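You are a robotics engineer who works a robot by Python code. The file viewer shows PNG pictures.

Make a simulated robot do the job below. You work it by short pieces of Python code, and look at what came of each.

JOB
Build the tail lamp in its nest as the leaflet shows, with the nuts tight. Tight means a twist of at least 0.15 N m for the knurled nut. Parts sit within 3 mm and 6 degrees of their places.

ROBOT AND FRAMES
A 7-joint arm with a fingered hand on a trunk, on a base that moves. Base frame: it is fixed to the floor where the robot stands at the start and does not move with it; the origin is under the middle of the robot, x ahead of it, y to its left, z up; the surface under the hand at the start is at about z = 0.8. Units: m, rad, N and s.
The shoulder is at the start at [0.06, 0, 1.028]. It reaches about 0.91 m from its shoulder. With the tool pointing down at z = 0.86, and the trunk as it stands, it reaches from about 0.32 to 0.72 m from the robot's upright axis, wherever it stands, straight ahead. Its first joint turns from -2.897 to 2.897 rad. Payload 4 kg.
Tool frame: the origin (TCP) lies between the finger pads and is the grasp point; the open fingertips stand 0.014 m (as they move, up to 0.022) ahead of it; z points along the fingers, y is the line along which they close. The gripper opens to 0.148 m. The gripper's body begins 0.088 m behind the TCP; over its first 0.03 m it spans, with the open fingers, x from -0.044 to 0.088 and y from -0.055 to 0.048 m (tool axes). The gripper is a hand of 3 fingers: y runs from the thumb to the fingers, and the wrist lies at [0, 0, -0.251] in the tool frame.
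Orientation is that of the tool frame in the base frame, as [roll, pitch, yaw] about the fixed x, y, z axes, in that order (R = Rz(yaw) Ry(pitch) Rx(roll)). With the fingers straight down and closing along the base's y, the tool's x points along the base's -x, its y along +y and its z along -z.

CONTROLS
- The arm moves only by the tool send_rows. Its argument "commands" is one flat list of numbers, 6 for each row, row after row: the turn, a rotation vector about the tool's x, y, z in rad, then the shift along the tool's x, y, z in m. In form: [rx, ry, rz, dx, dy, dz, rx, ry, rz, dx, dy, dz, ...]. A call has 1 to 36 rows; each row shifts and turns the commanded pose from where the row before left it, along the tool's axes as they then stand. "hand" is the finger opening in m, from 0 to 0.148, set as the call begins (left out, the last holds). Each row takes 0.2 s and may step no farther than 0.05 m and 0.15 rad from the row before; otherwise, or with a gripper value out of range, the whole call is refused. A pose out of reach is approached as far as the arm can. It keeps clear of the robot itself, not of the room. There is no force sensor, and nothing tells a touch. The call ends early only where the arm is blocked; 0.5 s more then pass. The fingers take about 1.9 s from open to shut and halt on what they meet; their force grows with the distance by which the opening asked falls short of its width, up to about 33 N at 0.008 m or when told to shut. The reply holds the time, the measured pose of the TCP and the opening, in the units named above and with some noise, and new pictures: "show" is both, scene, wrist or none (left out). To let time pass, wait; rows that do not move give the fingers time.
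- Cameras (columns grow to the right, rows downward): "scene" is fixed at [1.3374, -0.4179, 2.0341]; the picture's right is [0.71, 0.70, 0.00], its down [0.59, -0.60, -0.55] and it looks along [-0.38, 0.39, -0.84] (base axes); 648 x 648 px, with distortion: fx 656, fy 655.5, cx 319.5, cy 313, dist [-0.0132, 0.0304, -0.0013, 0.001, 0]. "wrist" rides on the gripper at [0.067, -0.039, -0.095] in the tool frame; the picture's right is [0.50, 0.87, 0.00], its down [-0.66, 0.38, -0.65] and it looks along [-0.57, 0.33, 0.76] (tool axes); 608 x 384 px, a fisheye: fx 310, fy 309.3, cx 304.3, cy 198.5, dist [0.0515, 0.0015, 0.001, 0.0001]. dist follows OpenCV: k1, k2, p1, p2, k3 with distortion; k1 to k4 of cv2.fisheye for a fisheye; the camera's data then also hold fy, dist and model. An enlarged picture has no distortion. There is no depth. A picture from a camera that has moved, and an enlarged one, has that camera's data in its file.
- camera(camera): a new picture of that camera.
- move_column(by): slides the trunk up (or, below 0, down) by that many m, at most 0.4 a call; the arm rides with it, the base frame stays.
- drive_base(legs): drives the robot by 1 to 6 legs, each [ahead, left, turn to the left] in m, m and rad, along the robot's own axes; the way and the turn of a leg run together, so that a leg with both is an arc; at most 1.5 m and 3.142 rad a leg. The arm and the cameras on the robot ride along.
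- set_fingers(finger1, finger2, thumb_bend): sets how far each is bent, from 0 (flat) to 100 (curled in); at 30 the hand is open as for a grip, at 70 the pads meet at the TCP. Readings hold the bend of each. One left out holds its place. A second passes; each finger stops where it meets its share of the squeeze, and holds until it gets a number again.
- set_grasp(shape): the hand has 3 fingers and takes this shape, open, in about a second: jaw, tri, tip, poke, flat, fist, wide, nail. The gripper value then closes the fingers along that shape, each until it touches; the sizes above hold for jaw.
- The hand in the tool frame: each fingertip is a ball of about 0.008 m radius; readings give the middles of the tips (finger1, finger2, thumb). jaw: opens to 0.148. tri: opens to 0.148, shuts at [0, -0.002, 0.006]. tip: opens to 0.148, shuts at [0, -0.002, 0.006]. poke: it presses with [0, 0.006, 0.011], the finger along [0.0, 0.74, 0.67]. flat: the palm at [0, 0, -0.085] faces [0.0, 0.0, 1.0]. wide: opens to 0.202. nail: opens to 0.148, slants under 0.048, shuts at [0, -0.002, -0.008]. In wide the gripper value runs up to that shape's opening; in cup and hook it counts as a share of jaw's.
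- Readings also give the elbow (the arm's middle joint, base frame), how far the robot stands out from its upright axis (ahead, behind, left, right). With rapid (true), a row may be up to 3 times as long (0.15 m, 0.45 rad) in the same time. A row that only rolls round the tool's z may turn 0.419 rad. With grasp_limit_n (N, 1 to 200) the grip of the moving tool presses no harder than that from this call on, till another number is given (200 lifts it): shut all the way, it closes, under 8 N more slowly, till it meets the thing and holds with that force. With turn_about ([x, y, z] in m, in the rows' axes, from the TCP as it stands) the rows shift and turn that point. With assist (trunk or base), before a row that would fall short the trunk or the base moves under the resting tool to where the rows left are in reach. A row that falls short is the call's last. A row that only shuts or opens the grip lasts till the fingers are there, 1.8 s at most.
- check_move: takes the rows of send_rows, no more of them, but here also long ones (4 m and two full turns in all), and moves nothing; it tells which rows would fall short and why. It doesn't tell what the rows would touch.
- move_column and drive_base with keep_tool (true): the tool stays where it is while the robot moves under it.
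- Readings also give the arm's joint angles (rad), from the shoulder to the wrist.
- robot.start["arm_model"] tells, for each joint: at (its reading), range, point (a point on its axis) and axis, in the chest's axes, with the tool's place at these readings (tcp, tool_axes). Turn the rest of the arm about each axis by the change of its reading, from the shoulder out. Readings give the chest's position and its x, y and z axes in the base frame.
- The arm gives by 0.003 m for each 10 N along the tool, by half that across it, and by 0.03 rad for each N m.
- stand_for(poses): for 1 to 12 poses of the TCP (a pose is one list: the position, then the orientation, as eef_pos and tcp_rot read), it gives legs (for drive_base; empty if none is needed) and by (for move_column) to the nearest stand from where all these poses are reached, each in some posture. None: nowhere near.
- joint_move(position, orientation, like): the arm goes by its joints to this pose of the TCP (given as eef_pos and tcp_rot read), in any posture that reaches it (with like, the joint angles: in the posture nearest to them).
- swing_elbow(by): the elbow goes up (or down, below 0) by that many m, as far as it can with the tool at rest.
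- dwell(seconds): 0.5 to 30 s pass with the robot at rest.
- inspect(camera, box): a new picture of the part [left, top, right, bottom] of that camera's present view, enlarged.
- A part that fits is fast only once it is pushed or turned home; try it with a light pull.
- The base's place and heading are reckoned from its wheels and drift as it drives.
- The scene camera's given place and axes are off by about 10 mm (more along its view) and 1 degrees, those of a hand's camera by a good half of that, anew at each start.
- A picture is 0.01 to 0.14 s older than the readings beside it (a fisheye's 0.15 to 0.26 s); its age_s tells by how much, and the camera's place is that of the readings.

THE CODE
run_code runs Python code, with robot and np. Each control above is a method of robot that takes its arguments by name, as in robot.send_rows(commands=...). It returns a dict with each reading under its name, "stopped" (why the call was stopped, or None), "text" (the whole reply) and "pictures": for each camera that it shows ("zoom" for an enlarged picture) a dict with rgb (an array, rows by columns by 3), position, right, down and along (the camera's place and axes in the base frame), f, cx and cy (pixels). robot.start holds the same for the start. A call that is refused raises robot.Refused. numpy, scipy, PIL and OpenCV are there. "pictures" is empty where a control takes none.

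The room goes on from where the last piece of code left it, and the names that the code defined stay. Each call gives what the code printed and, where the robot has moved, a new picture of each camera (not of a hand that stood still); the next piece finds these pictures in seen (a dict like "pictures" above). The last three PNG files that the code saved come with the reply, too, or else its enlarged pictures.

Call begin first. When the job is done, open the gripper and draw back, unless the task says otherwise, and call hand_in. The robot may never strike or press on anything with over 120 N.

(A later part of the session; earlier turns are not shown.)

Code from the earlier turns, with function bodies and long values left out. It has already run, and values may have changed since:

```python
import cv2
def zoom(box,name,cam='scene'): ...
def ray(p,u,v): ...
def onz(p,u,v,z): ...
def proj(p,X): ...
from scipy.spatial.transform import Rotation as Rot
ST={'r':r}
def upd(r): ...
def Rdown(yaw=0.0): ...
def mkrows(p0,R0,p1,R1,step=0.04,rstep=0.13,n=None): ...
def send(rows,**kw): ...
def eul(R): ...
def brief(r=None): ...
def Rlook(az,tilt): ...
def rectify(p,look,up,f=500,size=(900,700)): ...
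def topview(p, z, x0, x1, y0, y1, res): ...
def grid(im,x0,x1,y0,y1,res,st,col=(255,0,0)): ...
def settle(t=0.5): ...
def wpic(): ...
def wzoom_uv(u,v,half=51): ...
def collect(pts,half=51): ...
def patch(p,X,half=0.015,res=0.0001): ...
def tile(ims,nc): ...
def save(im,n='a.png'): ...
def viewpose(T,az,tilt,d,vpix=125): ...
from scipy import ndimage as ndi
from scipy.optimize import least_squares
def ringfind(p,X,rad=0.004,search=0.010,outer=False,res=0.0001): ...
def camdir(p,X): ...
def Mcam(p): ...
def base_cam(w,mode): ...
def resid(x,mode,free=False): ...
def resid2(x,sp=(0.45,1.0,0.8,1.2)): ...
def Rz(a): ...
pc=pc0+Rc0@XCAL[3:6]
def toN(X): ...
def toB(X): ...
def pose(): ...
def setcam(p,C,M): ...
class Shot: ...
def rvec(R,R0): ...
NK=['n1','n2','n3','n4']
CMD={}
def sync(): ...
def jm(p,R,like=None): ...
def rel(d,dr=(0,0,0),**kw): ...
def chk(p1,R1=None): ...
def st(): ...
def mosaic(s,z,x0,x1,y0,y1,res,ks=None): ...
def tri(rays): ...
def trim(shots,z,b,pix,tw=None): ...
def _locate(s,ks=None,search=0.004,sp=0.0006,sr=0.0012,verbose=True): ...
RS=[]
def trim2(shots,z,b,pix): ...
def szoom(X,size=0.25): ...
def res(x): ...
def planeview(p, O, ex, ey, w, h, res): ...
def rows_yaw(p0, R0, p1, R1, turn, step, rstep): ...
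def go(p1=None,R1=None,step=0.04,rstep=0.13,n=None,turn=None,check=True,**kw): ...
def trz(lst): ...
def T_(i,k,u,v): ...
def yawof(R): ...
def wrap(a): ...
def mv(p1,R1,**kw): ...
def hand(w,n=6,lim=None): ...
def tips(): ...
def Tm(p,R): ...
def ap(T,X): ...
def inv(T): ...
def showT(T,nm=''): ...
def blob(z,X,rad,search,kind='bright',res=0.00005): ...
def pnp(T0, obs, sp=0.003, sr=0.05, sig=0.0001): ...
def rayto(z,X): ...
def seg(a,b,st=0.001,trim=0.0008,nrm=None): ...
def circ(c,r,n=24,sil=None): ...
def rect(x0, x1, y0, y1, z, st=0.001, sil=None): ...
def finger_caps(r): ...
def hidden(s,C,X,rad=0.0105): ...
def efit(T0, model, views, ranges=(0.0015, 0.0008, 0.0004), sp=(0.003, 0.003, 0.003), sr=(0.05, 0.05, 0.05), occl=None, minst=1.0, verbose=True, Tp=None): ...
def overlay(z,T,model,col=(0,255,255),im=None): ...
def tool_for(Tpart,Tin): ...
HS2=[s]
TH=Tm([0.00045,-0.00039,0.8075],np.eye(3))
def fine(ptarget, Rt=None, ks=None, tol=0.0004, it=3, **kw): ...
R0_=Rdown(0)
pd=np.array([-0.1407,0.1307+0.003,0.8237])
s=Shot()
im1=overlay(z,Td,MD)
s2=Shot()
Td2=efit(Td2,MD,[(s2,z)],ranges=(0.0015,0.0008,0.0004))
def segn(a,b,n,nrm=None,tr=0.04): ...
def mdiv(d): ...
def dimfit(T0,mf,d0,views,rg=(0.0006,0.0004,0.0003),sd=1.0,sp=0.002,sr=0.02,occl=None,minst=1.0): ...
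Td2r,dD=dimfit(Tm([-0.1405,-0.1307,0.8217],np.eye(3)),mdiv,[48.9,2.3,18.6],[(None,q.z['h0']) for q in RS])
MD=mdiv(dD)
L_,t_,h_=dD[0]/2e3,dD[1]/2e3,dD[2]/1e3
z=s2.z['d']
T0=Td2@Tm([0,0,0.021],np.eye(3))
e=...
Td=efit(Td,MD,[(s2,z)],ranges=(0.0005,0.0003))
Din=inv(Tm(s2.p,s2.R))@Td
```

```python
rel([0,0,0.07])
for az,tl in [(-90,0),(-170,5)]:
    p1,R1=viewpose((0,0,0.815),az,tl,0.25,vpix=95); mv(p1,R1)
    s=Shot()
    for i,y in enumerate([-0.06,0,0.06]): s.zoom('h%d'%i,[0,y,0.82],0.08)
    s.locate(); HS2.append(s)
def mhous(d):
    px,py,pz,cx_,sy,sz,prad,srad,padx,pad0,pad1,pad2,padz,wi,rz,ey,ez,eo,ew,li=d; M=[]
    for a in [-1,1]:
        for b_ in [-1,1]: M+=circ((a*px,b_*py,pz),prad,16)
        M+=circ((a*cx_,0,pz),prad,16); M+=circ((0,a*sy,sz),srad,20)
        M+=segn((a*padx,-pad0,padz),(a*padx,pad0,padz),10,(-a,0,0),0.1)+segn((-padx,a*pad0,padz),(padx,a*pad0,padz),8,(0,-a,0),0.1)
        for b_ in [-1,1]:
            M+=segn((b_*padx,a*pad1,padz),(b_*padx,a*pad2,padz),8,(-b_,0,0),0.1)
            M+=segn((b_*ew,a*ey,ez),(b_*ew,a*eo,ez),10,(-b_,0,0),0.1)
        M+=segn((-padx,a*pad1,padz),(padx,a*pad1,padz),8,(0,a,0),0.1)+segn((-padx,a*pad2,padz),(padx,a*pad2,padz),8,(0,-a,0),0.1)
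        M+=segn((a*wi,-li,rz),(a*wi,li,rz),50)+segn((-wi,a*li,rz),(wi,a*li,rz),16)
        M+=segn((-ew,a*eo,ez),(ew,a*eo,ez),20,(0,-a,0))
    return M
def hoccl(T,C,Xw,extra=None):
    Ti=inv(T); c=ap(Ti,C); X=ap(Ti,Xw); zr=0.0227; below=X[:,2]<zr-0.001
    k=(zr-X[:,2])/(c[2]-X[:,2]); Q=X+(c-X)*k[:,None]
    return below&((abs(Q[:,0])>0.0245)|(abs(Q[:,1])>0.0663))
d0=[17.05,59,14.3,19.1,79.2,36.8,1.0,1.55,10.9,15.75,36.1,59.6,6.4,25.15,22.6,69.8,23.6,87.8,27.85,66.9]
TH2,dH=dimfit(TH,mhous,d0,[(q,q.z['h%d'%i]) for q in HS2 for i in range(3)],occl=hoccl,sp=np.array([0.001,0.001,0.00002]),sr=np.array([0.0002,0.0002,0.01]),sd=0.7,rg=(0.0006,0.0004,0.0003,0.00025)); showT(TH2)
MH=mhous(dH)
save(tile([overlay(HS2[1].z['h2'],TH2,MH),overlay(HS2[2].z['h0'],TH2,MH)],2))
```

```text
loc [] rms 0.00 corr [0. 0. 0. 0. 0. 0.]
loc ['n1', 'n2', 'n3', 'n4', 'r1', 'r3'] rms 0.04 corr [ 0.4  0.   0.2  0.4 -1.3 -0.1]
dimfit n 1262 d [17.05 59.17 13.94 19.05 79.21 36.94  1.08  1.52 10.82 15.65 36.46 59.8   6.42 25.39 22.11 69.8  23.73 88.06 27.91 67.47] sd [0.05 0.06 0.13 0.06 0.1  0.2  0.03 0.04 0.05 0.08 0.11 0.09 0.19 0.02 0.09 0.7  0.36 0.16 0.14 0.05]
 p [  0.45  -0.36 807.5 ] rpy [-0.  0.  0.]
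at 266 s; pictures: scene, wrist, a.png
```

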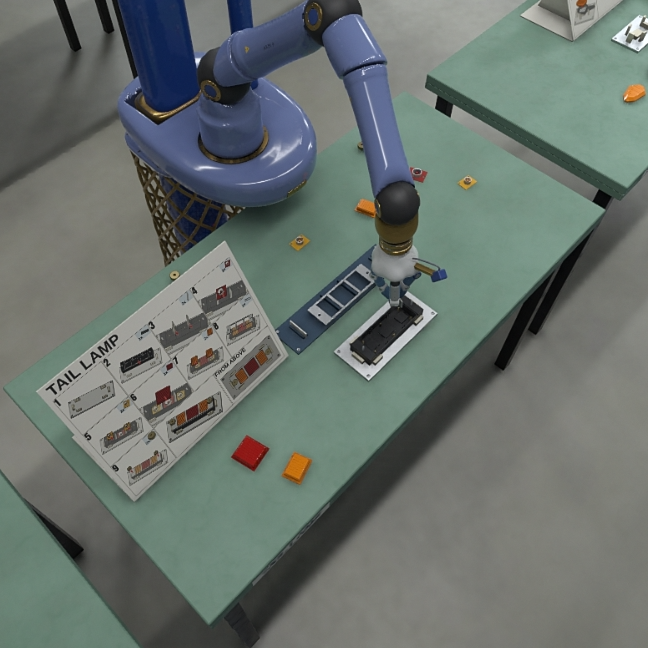

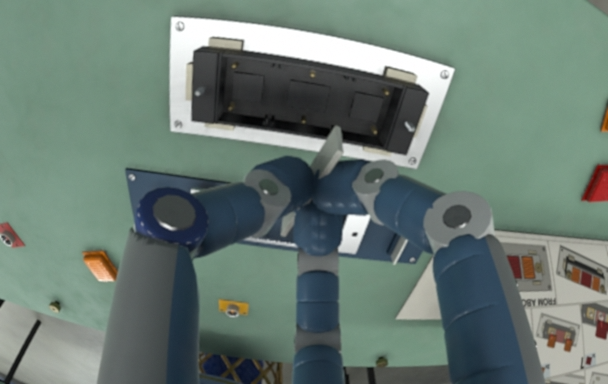

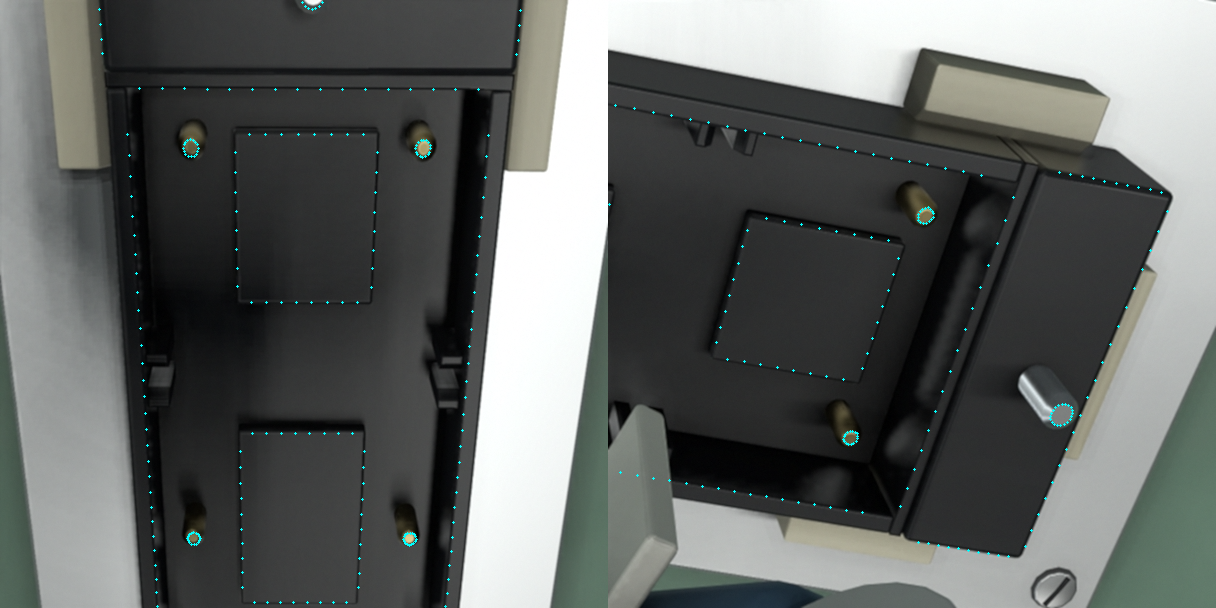

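```python
def hloc(s,ks,model=None,occl=hoccl,ranges=(0.0012,0.0006,0.0003),verbose=True,sp=0.0007,sr=0.0015):
    # fit the housing in this shot, then move the shot so that the housing is at TH
    Tf=efit(TH,model or MH,[(s,s.z[k]) for k in ks],ranges=ranges,sp=(sp,)*3,sr=(sr,sr,0.004),occl=occl,verbose=verbose)
    Cn=TH@inv(Tf)@Tm(s.p,s.R)
    if verbose: print(' hloc corr',((Cn[:3,3]-s.p)*1e3).round(2),(rvec(Cn[:3,:3],s.R)*1e3).round(1))
    s.set(Cn[:3,3],Cn[:3,:3]); return s
TH=TH2
for i in range(2):
    hloc(HS2[1],['h0','h1','h2'])
    TH,dH=dimfit(TH,mhous,dH,[(q,q.z['h%d'%i]) for q in HS2 for i in range(3)],occl=hoccl,sp=np.array([0.001,0.001,0.00002]),sr=np.array([0.0002,0.0002,0.01]),sd=0.7,rg=(0.0004,0.0003)); MH=mhous(dH)
showT(TH)
def boxoccl(Tb,lo,hi):
    lo,hi=np.array(lo)*1e-3,np.array(hi)*1e-3
    def f(T,C,Xw):
        Ti=inv(Tb); c=ap(Ti,C); D=ap(Ti,Xw)-c; t1=(lo-c)/D; t2=(hi-c)/D
        tn=np.minimum(t1,t2).max(1); tf=np.maximum(t1,t2).min(1); return (tn<tf)&(tn<1)
    return f
def anyoccl(*fs): return lambda T,C,X:np.any([f(T,C,X) for f in fs],0)
def quad(s,ks=None):
    for k,(u,v,h) in dict(c=(310,180,70),ul=(215,90,75),ur=(390,90,75),ll=(225,290,70),lr=(400,290,70)).items():
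        if ks is None or k in ks: s.zuv(k,u,v,h)
    return [k for k in s.z]
def look_div(Din,show=False):
    s=Shot(); ks=quad(s); Td=Tm(s.p,s.R)@Din
    Td=efit(Td,MD,[(s,s.z['c'])],ranges=(0.0008,0.0005,0.0003),sp=(0.001,)*3,sr=(0.03,)*3); Dn=inv(Tm(s.p,s.R))@Td
    hloc(s,ks,occl=anyoccl(hoccl,boxoccl(Td,(-26,-2.5,-21),(26,2.5,1.5))))
    Td=Tm(s.p,s.R)@Dn; showT(Dn,'in hand'); showT(inv(TH)@Td,'top in housing'); print(' bottom ends',(ap(inv(TH)@Td,[[-L_,0,-h_],[L_,0,-h_]])*1e3).round(2).tolist())
    if show: save(tile([overlay(s.z['c'],TH,MH,im=overlay(s.z['c'],Td,MD,(255,0,255))),overlay(s.z['ul'],TH,MH)],2))
    return s,Dn,Td
def correct(Tcur,Ttar,hop=0.002):
    # shift/turn the commanded tool so that the held part goes from Tcur to Ttar
    D=Ttar@inv(Tcur); T=D@Tm(CMD['p'],CMD['R'])
    if hop: go(T[:3,3]+[0,0,hop],T[:3,:3])
    go(T[:3,3],T[:3,:3])
YS=0.0274
def dtar(sy,zb): return TH@Tm([0,sy*YS,zb+h_],np.eye(3))
mv(*tool_for(dtar(1,0.08),Din)); go(*tool_for(dtar(1,0.026),Din),step=0.015); st()
s,Din,Td=look_div(Din,True)
```

```text
efit n 410 med 0.057 sd [0.03 0.07 0.15 1.29 1.37 0.61]
 hloc corr [ 0.17 -0.37 -0.5 ] [0.3 0.7 1.6]
dimfit n 1268 d [17.05 59.13 13.98 19.04 79.19 36.96  1.08  1.52 10.73 15.62 36.36 59.74  6.68 25.41 22.04 69.8  23.77 88.05 27.89 67.51] sd [0.05 0.06 0.13 0.06 0.1  0.19 0.03 0.05 0.05 0.08 0.12 0.09 0.19 0.02 0.09 0.7  0.38 0.16 0.15 0.05]
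efit n 410 med 0.043 sd [0.03 0.06 0.14 1.29 1.36 0.58]
 hloc corr [0.05 0.   0.13] [0.  0.1 1. ]
dimfit n 1267 d [17.05 59.11 14.02 19.05 79.19 36.97  1.08  1.52 10.66 15.59 36.38 59.68  6.89 25.41 22.03 69.8  23.78 88.05 27.89 67.51] sd [0.05 0.06 0.13 0.06 0.09 0.19 0.03 0.05 0.05 0.08 0.12 0.09 0.19 0.02 0.09 0.7  0.36 0.16 0.14 0.05]
 p [  0.46  -0.37 807.5 ] rpy [-0.    0.    0.01]
t 273.5 p [  0.1  32.  854.3] err [0.7 1.8 1.5] [-1. -4. -1.] w 0.0141 q [0.124, 0.911, 0.161, 1.55, -0.257, 0.672, -1.372] chest 1.1519
efit n 83 med 0.017 sd [0.08 0.07 0.15 2.83 2.49 1.86]
efit n 224 med 0.100 sd [0.07 0.04 0.11 1.32 1.23 0.95]
 hloc corr [ 0.11 -0.08 -0.54] [-0.2  0.1  4.4]
in hand p [-1.13 -3.33  0.21] rpy [-177.5    -1.01  176.16]
top in housing p [ 1.17 27.97 45.89] rpy [ 0.61 -0.58  1.49]
 bottom ends [[-23.18, 27.54, 26.38], [25.91, 28.82, 26.88]]
at 274 s; pictures: scene, wrist, a.png
```

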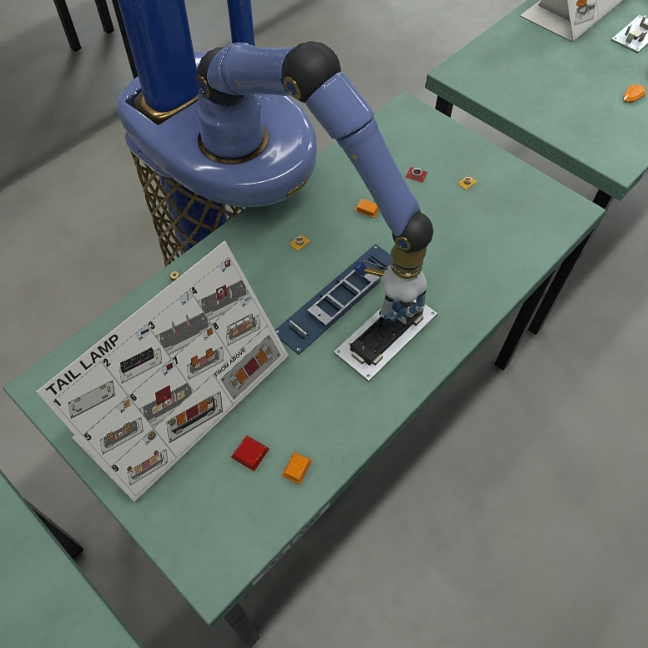

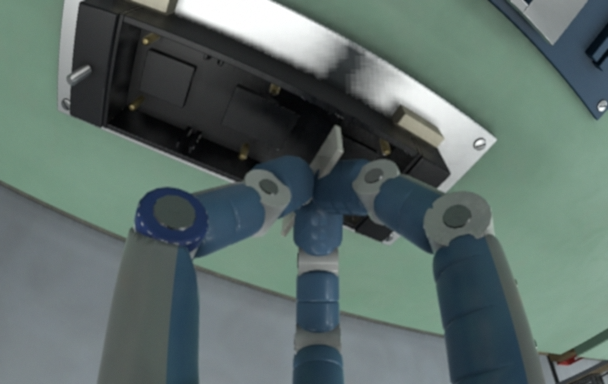

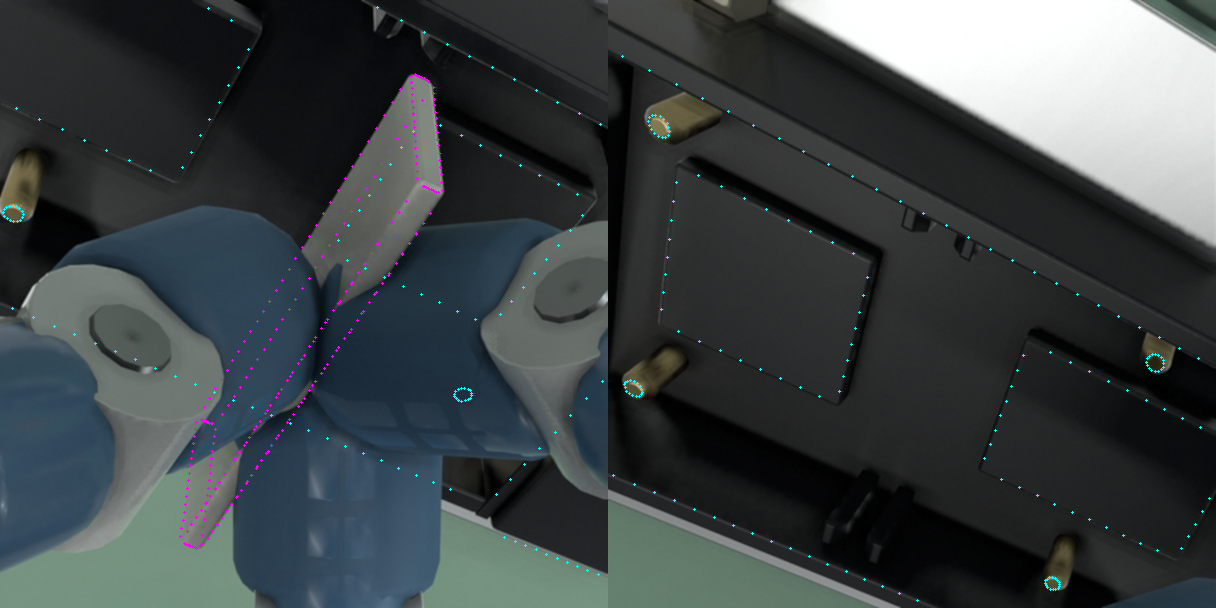

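```python
MH=[m for m in mhous(dH) if m[0][2]>0.010]
def report(Td,Tt): 
    print(' off',((Td[:3,3]-Tt[:3,3])*1e3).round(2),np.degrees(rvec(Td[:3,:3],Tt[:3,:3])).round(2))
for i in range(3):
    correct(Td,dtar(1,0.0245)); s,Din,Td=look_div(Din,True)
    bt=ap(inv(TH)@Td,[[-L_,0,-h_],[L_,0,-h_]])
    if abs(bt[:,0].mean())<0.0003 and abs(bt[:,1]-YS).max()<0.0005: break
```

```text
efit n 84 med 0.017 sd [0.08 0.07 0.15 2.73 2.49 1.82]
efit n 151 med 0.100 sd [0.07 0.04 0.1  1.29 1.27 0.82]
 hloc corr [ 0.37 -0.63 -0.51] [-0.2  0.2  4.2]
in hand p [-1.09 -3.38  0.13] rpy [-177.44   -1.1   176.1 ]
top in housing p [-0.14 26.93 43.63] rpy [0.05 0.12 0.26]
 bottom ends [[-24.74, 26.83, 24.43], [24.37, 27.06, 24.32]]
efit n 85 med 0.026 sd [0.08 0.07 0.15 2.78 2.47 1.82]
efit n 144 med 0.091 sd [0.07 0.04 0.1  1.33 1.26 0.82]
 hloc corr [-0.07  0.18 -0.62] [-0.5  0.1  3. ]
in hand p [-1.1  -3.35  0.15] rpy [-177.53   -1.09  176.14]
top in housing p [-0.64 27.37 43.77] rpy [-0.03  0.15 -0.31]
 bottom ends [[-25.25, 27.49, 24.57], [23.86, 27.22, 24.44]]
efit n 84 med 0.020 sd [0.08 0.07 0.15 2.73 2.41 1.81]
efit n 161 med 0.088 sd [0.07 0.04 0.11 1.29 1.25 0.84]
 hloc corr [-0.49 -0.02  0.37] [-0.4  0.1  4.8]
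in hand p [-1.1  -3.38  0.1 ] rpy [-177.46   -1.19  176.05]
top in housing p [ 1.13 27.5  44.09] rpy [-0.25 -0.13  0.35]
 bottom ends [[-23.38, 27.26, 24.78], [25.73, 27.56, 24.89]]
at 279 s; pictures: scene, wrist, a.png
```

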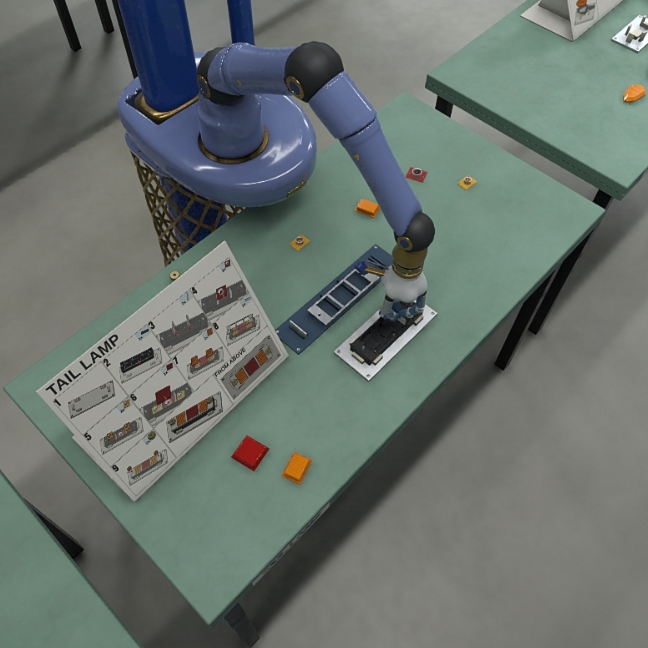

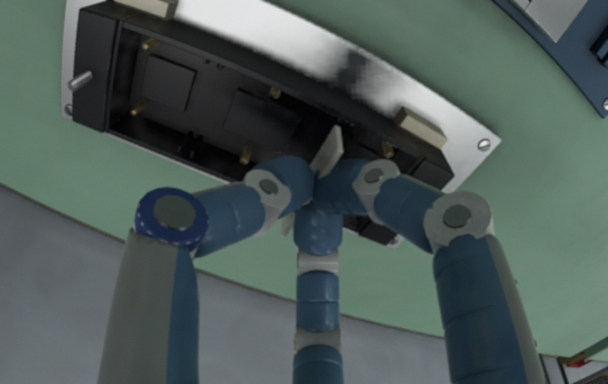

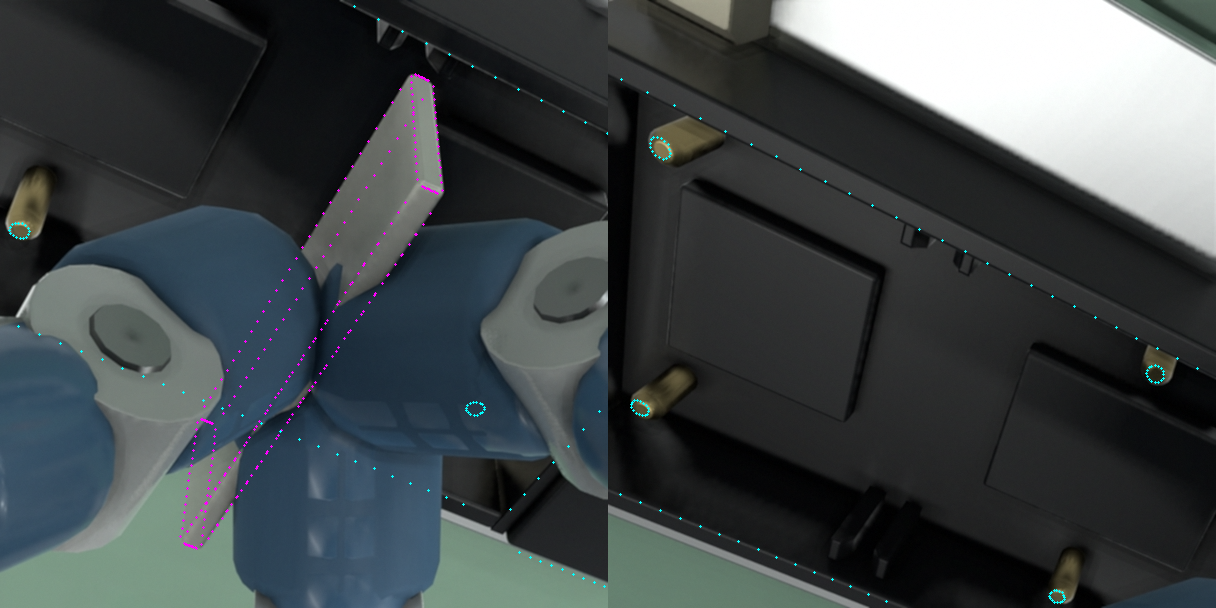

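```python
def quickloc(Tin=None,ks=('ul','ur'),occ=None):
    s=Shot(); quad(s,ks); hloc(s,list(ks),occl=anyoccl(hoccl,boxoccl(Tm(s.p,s.R)@Din,(-26,-2.5,-21),(26,2.5,1.5))) if occ is None else occ(s),verbose=False); return s
def col(by):
    r=upd(robot.move_column(by=by)); CMD['p']=CMD['p']+[0,0,by]; return r
rel([-0.0007,0,0.010])
for by in [0,-0.002,-0.002,-0.004,0.008]:
    if by: col(by)
    s=quickloc(); print(by,(s.p*1e3).round(2),(rvec(s.R,CMD['R'])*1e3).round(1),ST['r']['joint angles'],ST['r']['chest position'][2],(CMD['p']*1e3).round(2))
save(s.w['rgb'][:8,:8])
```

```text
0 [ -1.57  30.65 861.7 ] [-4.3 -3.4  5.3] [0.106, 0.894, 0.147, 1.557, -0.258, 0.688, -1.34] 1.1519 [ -1.62  30.19 860.79]
-0.002 [  1.05  30.47 860.24] [-2.3 -3.   4.4] [0.106, 0.897, 0.147, 1.553, -0.258, 0.686, -1.34] 1.1519 [ -1.62  30.19 858.79]
-0.002 [ -1.04  30.71 857.44] [-4.6 -3.7  4.6] [0.101, 0.897, 0.138, 1.553, -0.248, 0.686, -1.347] 1.1504 [ -1.62  30.19 856.79]
-0.004 [ -0.9   30.72 854.16] [-4.1 -4.3  4.7] [0.101, 0.897, 0.138, 1.553, -0.248, 0.686, -1.347] 1.1468 [ -1.62  30.19 852.79]
0.008 [ -0.66  30.83 861.73] [-3.8 -4.5  5.2] [0.101, 0.89, 0.14, 1.553, -0.248, 0.693, -1.347] 1.1521 [ -1.62  30.19 860.79]
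at 284 s; pictures: scene, wrist, a.png
```

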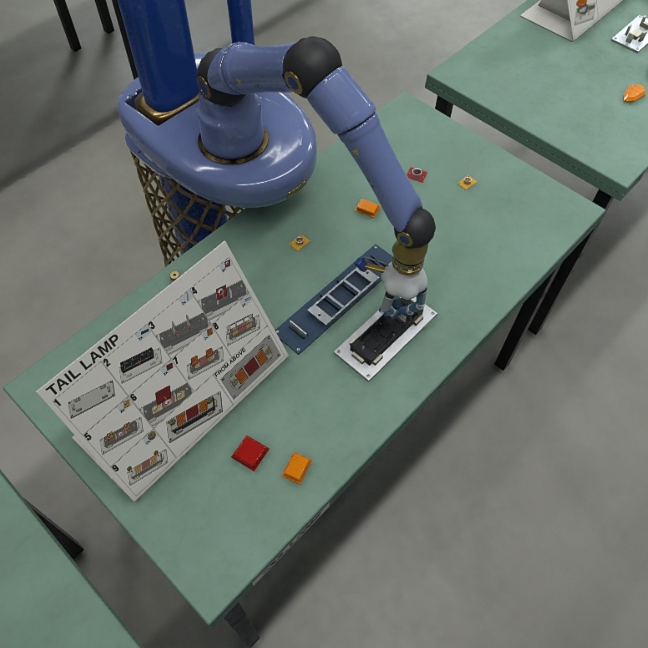

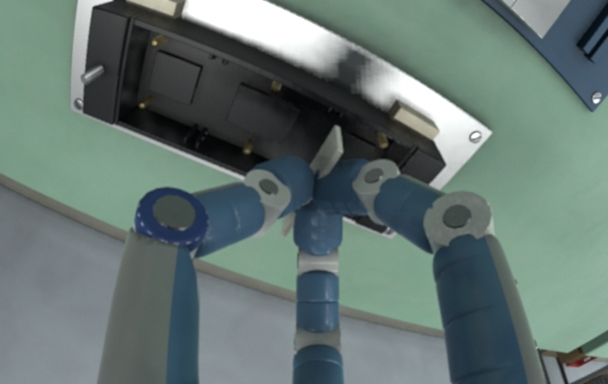

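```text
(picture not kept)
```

```python
def partpose(Tin,occ=None,ks=('ul','ur')):
    s=quickloc(ks=ks,occ=occ); return s,Tm(s.p,s.R)@Tin
def servo(Tin,Ttar,pts,tol=(0.0003,0.0005),it=8,occ=None,hop=0.005,ks=('ul','ur'),meas=None):
    # pts: part points whose xy must match; keeps a running mean of the offset between command and truth
    offs=[]
    for i in range(it):
        s,T=meas() if meas else partpose(Tin,occ,ks); e=ap(T,pts)-ap(Ttar,pts)
        print(i,'e',(e*1e3).round(2).tolist(),np.degrees(rvec(T[:3,:3],Ttar[:3,:3])).round(1))
        if (abs(e[:,:2]).max(0)<tol).all() and abs(e[:,2].mean())<0.0012: return s,T,True
        if i==it-1: break
        D=Ttar@inv(T)@Tm(CMD['p'],CMD['R']); offs.append(D)
        k=offs[-4:]; p=np.mean([d[:3,3] for d in k],0); R=Rot.from_matrix([d[:3,:3] for d in k]).mean().as_matrix()
        go(p+[0,0,hop],R); go(p,R)
    return s,T,False
DPTS=np.array([[-L_,0,-h_],[L_,0,-h_]])
col(-0.006)
s,Td,ok=servo(Din,dtar(1,0.0255),DPTS,tol=(0.0003,0.0006)); print(ok,ST['r']['chest position'])
if ok:
    for by in [-0.0035,-0.004]:
        col(by); s,Dn,Td=look_div(Din,True); print(ST['r']['joint angles'],ST['r']['chest position'][2])
```

```text
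0 e [[-0.54, -0.08, 3.66], [-0.54, 0.21, 3.75]] [-0.2 -0.1  0.3]
1 e [[0.58, -0.74, -0.66], [0.57, -0.97, -0.86]] [ 0.   0.2 -0.3]
2 e [[-0.11, 0.58, 1.06], [-0.11, 0.3, 0.86]] [ 0.   0.2 -0.3]
True [0.3321, 0.2713, 1.1471]
efit n 83 med 0.022 sd [0.08 0.07 0.15 2.81 2.45 1.8 ]
efit n 130 med 0.086 sd [0.07 0.05 0.1  1.31 1.26 0.83]
 hloc corr [-0.25 -0.27 -0.99] [-0.1  0.1  4.3]
in hand p [-1.11 -3.33  0.2 ] rpy [-177.61   -1.03  176.17]
top in housing p [-0.09 28.1  41.51] rpy [-0.05 -0.03 -0.26]
 bottom ends [[-24.63, 28.19, 22.24], [24.48, 27.97, 22.26]]
[0.099, 0.906, 0.134, 1.543, -0.232, 0.693, -1.353] 1.1422
efit n 79 med 0.018 sd [0.37 0.29 0.79 4.1  4.73 2.93]
efit n 110 med 0.078 sd [0.1  0.06 0.15 1.39 1.34 0.84]
 hloc corr [-0.66 -0.16 -0.41] [-0.1 -0.5  1.4]
in hand p [-1.24 -3.44 -0.11] rpy [-177.61   -3.74  176.34]
top in housing p [ 0.49 27.51 37.82] rpy [-0.08  2.73 -0.74]
 bottom ends [[-24.95, 27.81, 19.75], [24.1, 27.18, 17.41]]
[0.103, 0.906, 0.138, 1.541, -0.237, 0.695, -1.349] 1.1401
at 291 s; pictures: scene, wrist, a.png
```

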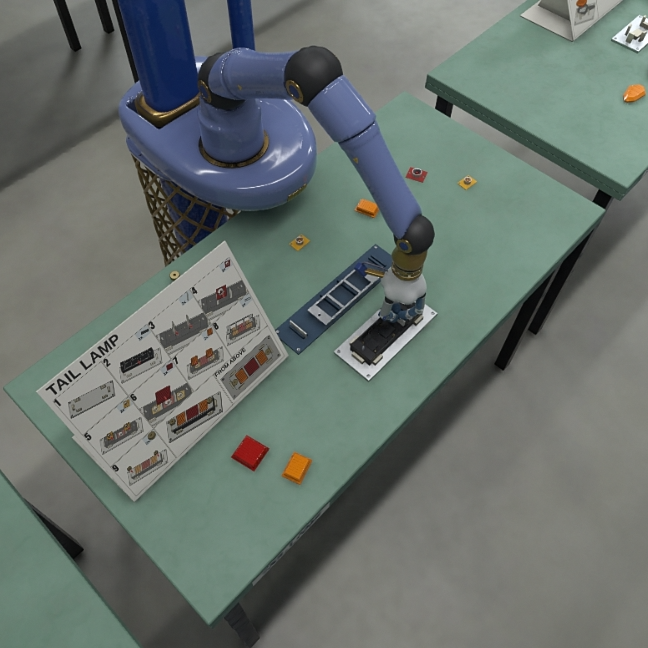

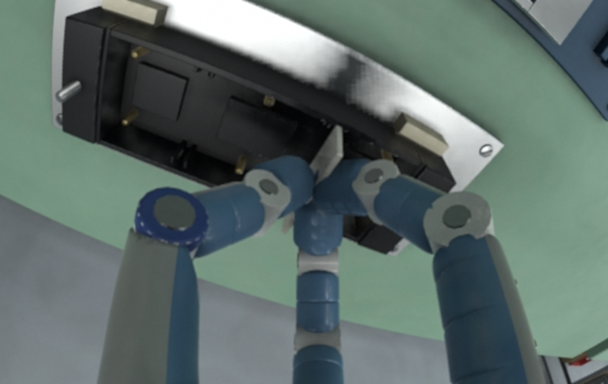

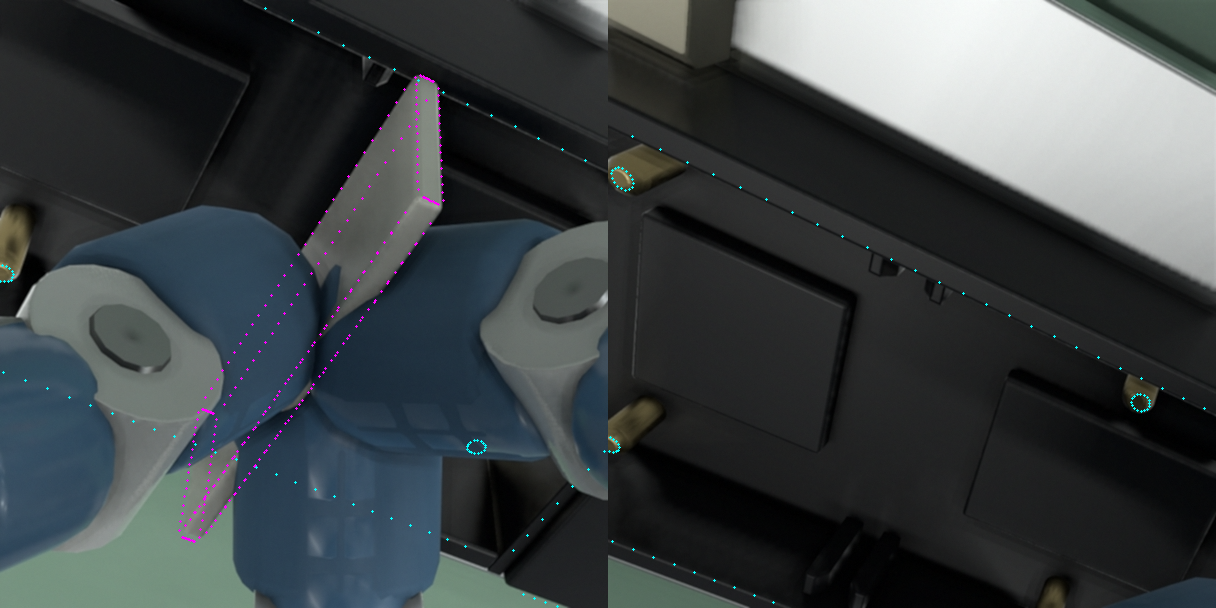

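```python
RB=[]
for sy in [-1,1]:
  for sx in [-1,1]:
    for yy in [24.1,30.7]: RB+=segn((sx*21.5,sy*yy,19.1),(sx*25,sy*yy,19.1),6)
z=s.zuv('e',340,130,51); z2=szoom([0,0.027,0.83])
a=overlay(z,TH,RB,(255,255,0),im=(255*(z['rgb']/255.)**0.6).astype(np.uint8))
b2=cv2.resize((255*(z2['rgb']/255.)**0.7).astype(np.uint8)[174:474,174:474],(608,608),interpolation=cv2.INTER_CUBIC)
save(tile([a,b2],2))
b=(-0.03,0.03,0.012,0.042,0.0001); save(tile([grid((255*(mosaic(q,0.8075+0.0191,*b)/255.)**0.55).astype(np.uint8),*b,0.005) for q in HS2],3),'b.png')
```

```text
at 291 s; pictures: a.png, b.png
```

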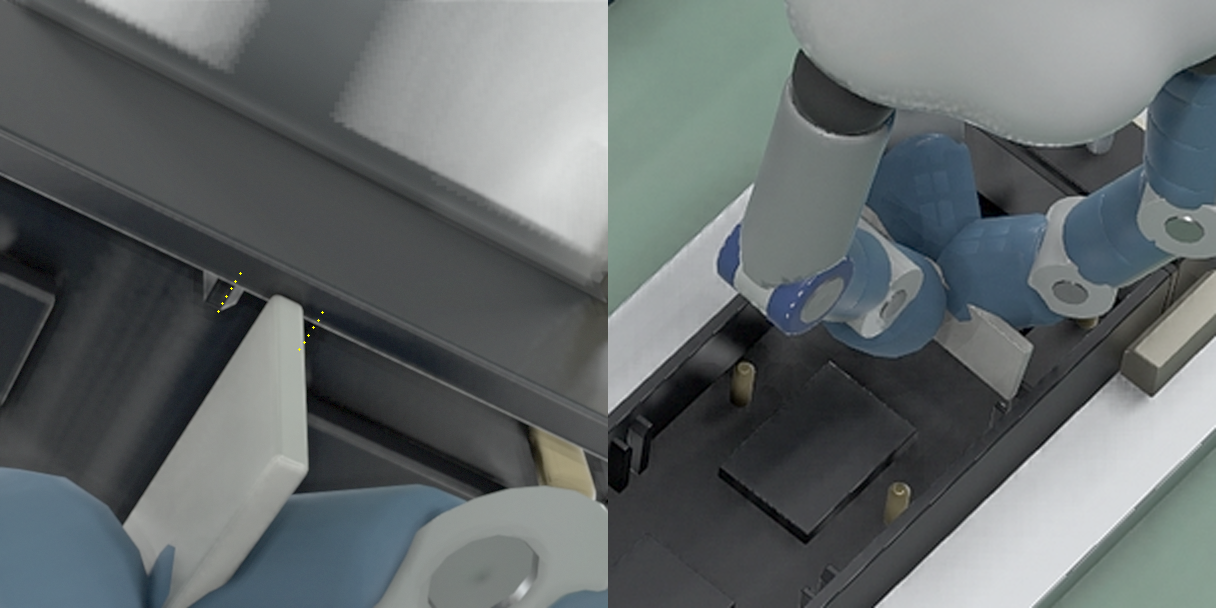

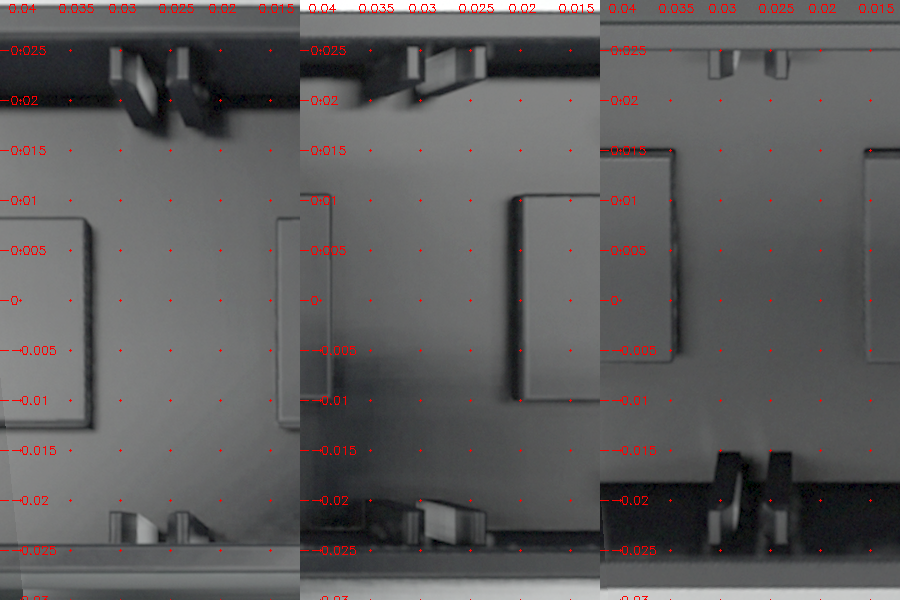

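```python
z2['wr']=False
Tb=efit(Td,MD,[(s,s.z['c']),(s,s.z['e']),(s,z2)],ranges=(0.0012,0.0008,0.0005,0.0003),sp=(0.002,)*3); showT(inv(TH)@Tb); print((ap(inv(TH)@Tb,DPTS)*1e3).round(2)); showT(inv(Tm(s.p,s.R))@Tb)
def crop_overlay(z,items,X,size=0.06,out=608,gam=0.7):
    u,v=proj(z,X)[0]; h=size/2*z['f']/np.linalg.norm(np.array(X)-z['position']); k=out/(2*h)
    Mx=np.array([[k,0,-k*(u-h)],[0,k,-k*(v-h)]]); q=dict(z); q['rgb']=cv2.warpAffine((255*(z['rgb']/255.)**gam).astype(np.uint8),Mx,(out,out),flags=cv2.INTER_CUBIC)
    q['f']=z['f']*k; q['cx']=k*(z['cx']-(u-h)); q['cy']=k*(z['cy']-(v-h)); im=q['rgb']
    for (T,M),c in zip(items,[(255,0,255),(0,255,255),(255,255,0)]): im=overlay(q,T,M,c,im)
    return im
save(tile([crop_overlay(z2,[(Tb,MD),(TH,MH)],ap(Tb,[0.01,0,-0.01]),0.06),crop_overlay(s.z['e'],[(Tb,MD),(TH,MH)],ap(Tb,[-0.02,0,-0.01]),0.03)],2))
```

```text
efit n 209 med 0.029 sd [0.03 0.05 0.07 3.12 2.75 2.13]
 p [ 0.12 27.58 38.57] rpy [0.13 2.59 0.16]
[[-25.28  27.56  20.44]
 [ 23.78  27.69  18.22]]
 p [-0.88 -3.43 -0.87] rpy [-177.38   -3.57  175.45]
at 291 s; pictures: a.png
```

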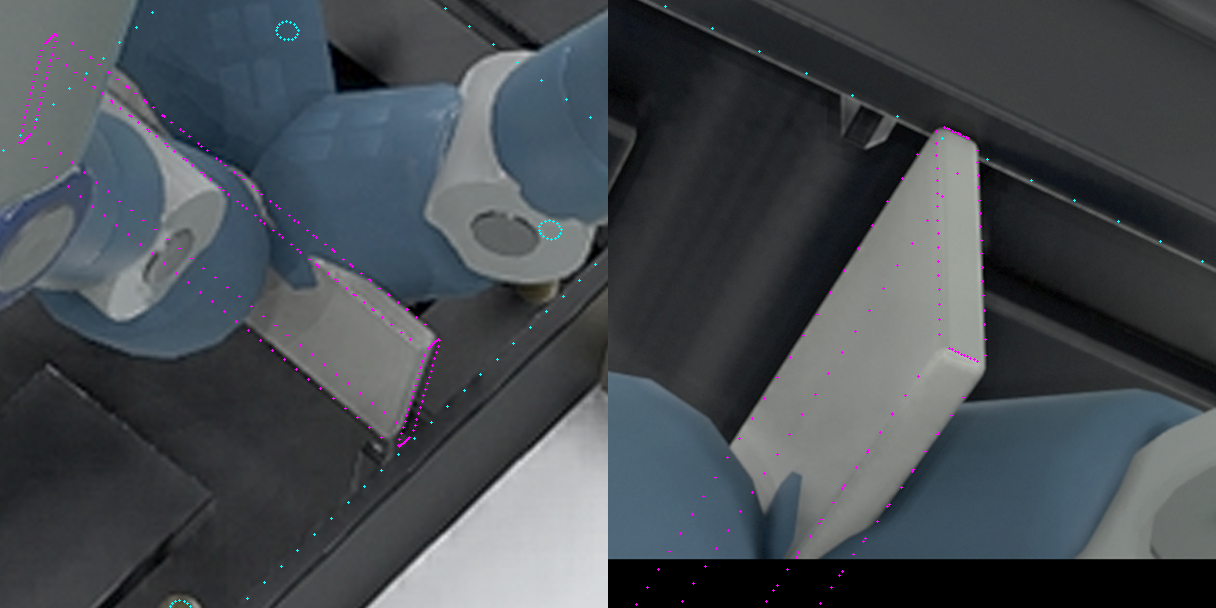

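```python
def look2(Din,rg=(0.0012,0.0007,0.0004),ks=('c','ul','ur')):
    s=Shot(); quad(s,ks); Td=Tm(s.p,s.R)@Din
    hloc(s,list(ks),occl=anyoccl(hoccl,boxoccl(Td,(-27,-3,-22),(27,3,2))),verbose=False); Td=Tm(s.p,s.R)@Din
    z2=szoom(Td[:3,3]); z2['wr']=False; s.sz=z2
    Td=efit(Td,MD,[(s,s.z['c']),(s,z2)],ranges=rg,sp=(0.0015,)*3,sr=(0.04,)*3,occl=lambda T,C,X:hoccl(TH,C,X)); Dn=inv(Tm(s.p,s.R))@Td
    showT(Dn,'in hand'); showT(inv(TH)@Td,'top in housing'); print(' bottom ends',(ap(inv(TH)@Td,DPTS)*1e3).round(2).tolist())
    save(tile([crop_overlay(z2,[(Td,MD),(TH,MH)],ap(Td,[0.005,0,-0.01]),0.07),crop_overlay(s.z['c'],[(Td,MD),(TH,MH)],ap(Td,[0,0,-0.006]),0.06)],2))
    return s,Dn,Td
Din=inv(Tm(s.p,s.R))@Tb; Din[:3,3]+=(pc-Din[:3,3])/np.linalg.norm(pc)*0.001
rel([0.0013,0,0.0015]); rel([0,0,-0.0025])
s,Din,Td=look2(Din)
```

```text
efit n 112 med 0.049 sd [0.04 0.06 0.06 3.9  2.59 2.36]
in hand p [-0.69 -2.99  0.04] rpy [-177.59   -1.57  174.69]
top in housing p [ 0.49 27.7  36.47] rpy [-0.09  0.68  0.99]
 bottom ends [[-24.28, 27.24, 17.5], [24.82, 28.09, 16.92]]
at 293 s; pictures: scene, wrist, a.png
```

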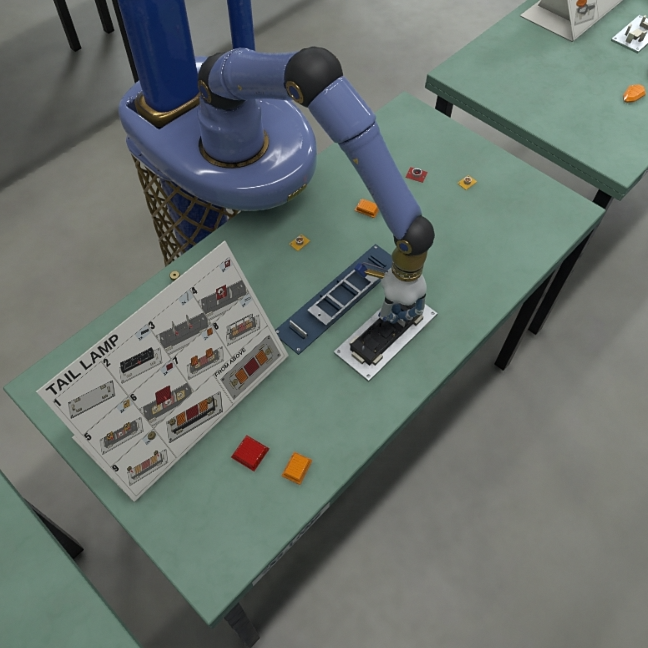

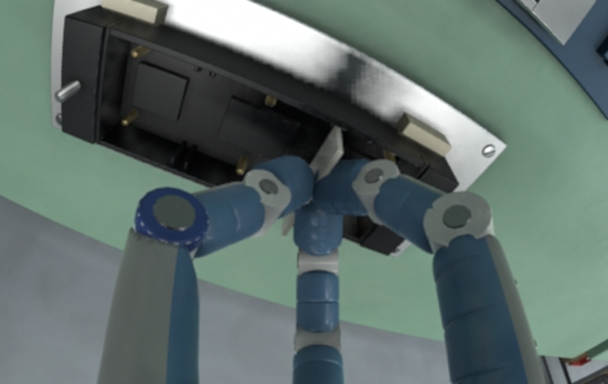

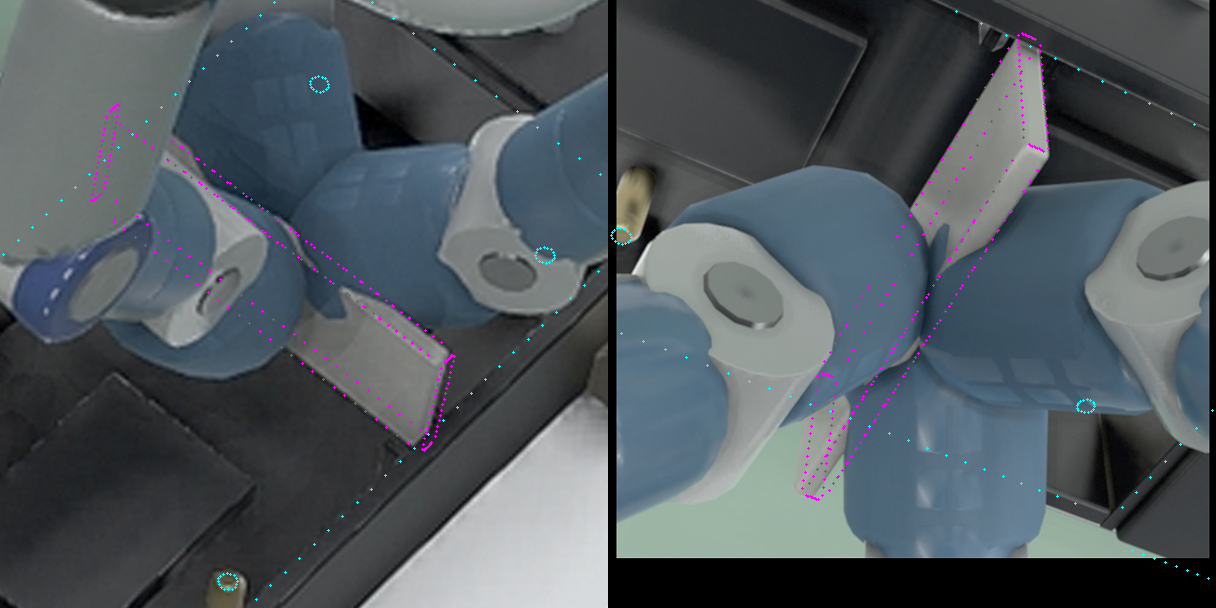

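```python
rel([0,0,-0.008],dr=(0,-0.005,-0.012),step=0.002)
s,Din,Td=look2(Din); st()
```

```text
efit n 93 med 0.060 sd [0.04 0.05 0.06 3.49 2.55 2.01]
in hand p [-0.81 -3.07  0.3 ] rpy [-177.38   -0.84  174.71]
top in housing p [ 0.64 27.67 28.83] rpy [ 0.04 -0.48  0.67]
 bottom ends [[-23.75, 27.4, 9.37], [25.36, 27.98, 9.78]]
t 294.4 p [ -0.   30.4 836.8] err [ 0.  -0.1  1.8] [-3.  0. -1.] w 0.014 q [0.099, 0.923, 0.133, 1.541, -0.241, 0.67, -1.339] chest 1.1401
at 294 s; pictures: scene, wrist, a.png
```

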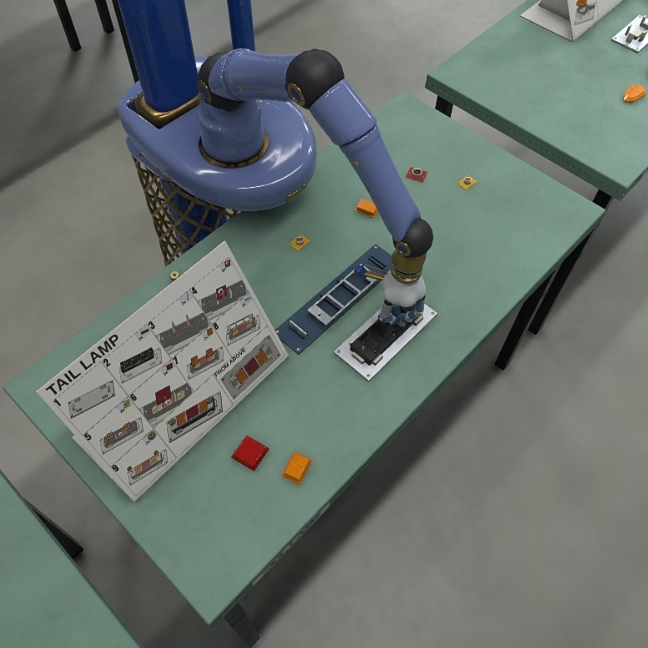

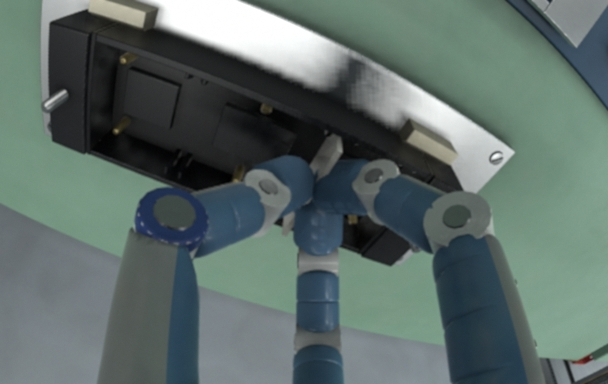

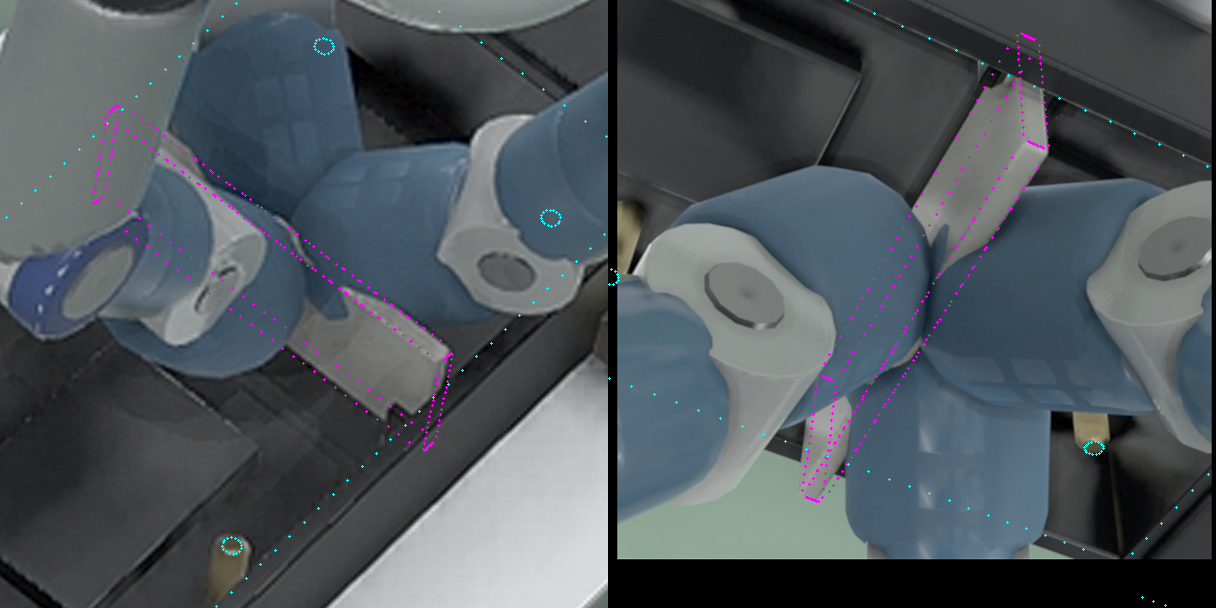

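```python
rel([-0.0003,0,-0.0062],step=0.002); st()
hand(0.018,5)
rel([0,0,0.02],step=0.005); rel([0,0,0.06]); col(0.012)
def survey(az=0,tl=15,d=0.22,b=(-0.04,0.04,-0.1,0.1,0.0002),z=0.8295,hand_=0.148,fitH=True):
    global TH
    mv(*viewpose((0,0,0.815),az,tl,d,vpix=120),hand=hand_); send([[0]*6]*4)
    s=Shot().locate(NK)
    for i,y in enumerate([-0.06,0,0.06]): s.zoom('h%d'%i,[0,y,0.82],0.08)
    if fitH:
        TH=efit(TH,MH,[(s,s.z['h%d'%i]) for i in range(3)],ranges=(0.001,0.0005,0.0003),sp=(0.002,0.002,0.00002),sr=(0.0002,0.0002,0.02),occl=hoccl); showT(TH,'housing')
    save(grid((255*(mosaic(s,z,*b)/255.)**0.75).astype(np.uint8),*b,0.01)); return s
s=survey()
T1=efit(dtar(1,0.003),MD,[(s,s.z['h1']),(s,s.z['h2'])],occl=lambda T,C,X:hoccl(TH,C,X)); showT(inv(TH)@T1)
```

```text
t 295.5 p [  0.1  31.  830.9] err [0.5 0.5 2.1] [-3.  0.  1.] w 0.014 q [0.098, 0.937, 0.131, 1.538, -0.243, 0.66, -1.335] chest 1.1401
w 0.0174 [71.0, 70.0, 65.0] r [ 8.1  9.6 12.2] z [1.2 2.8 2.8]
loc ['n1', 'n2', 'n3', 'n4'] rms 0.03 corr [ 0.2  0.1 -0.4 -0.1  0.8 -0.4]
efit n 366 med 0.022 sd [0.02 0.02 0.02 0.2  0.2  0.39]
housing p [  0.45  -0.48 807.5 ] rpy [-0.    0.    0.03]
efit n 78 med 0.057 sd [ 0.94  0.37  2.53  3.98 47.67  5.96]
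 p [ 0.2  26.59 23.19] rpy [ 2.98 -0.45 -0.76]
at 303 s; pictures: scene, wrist, a.png
```

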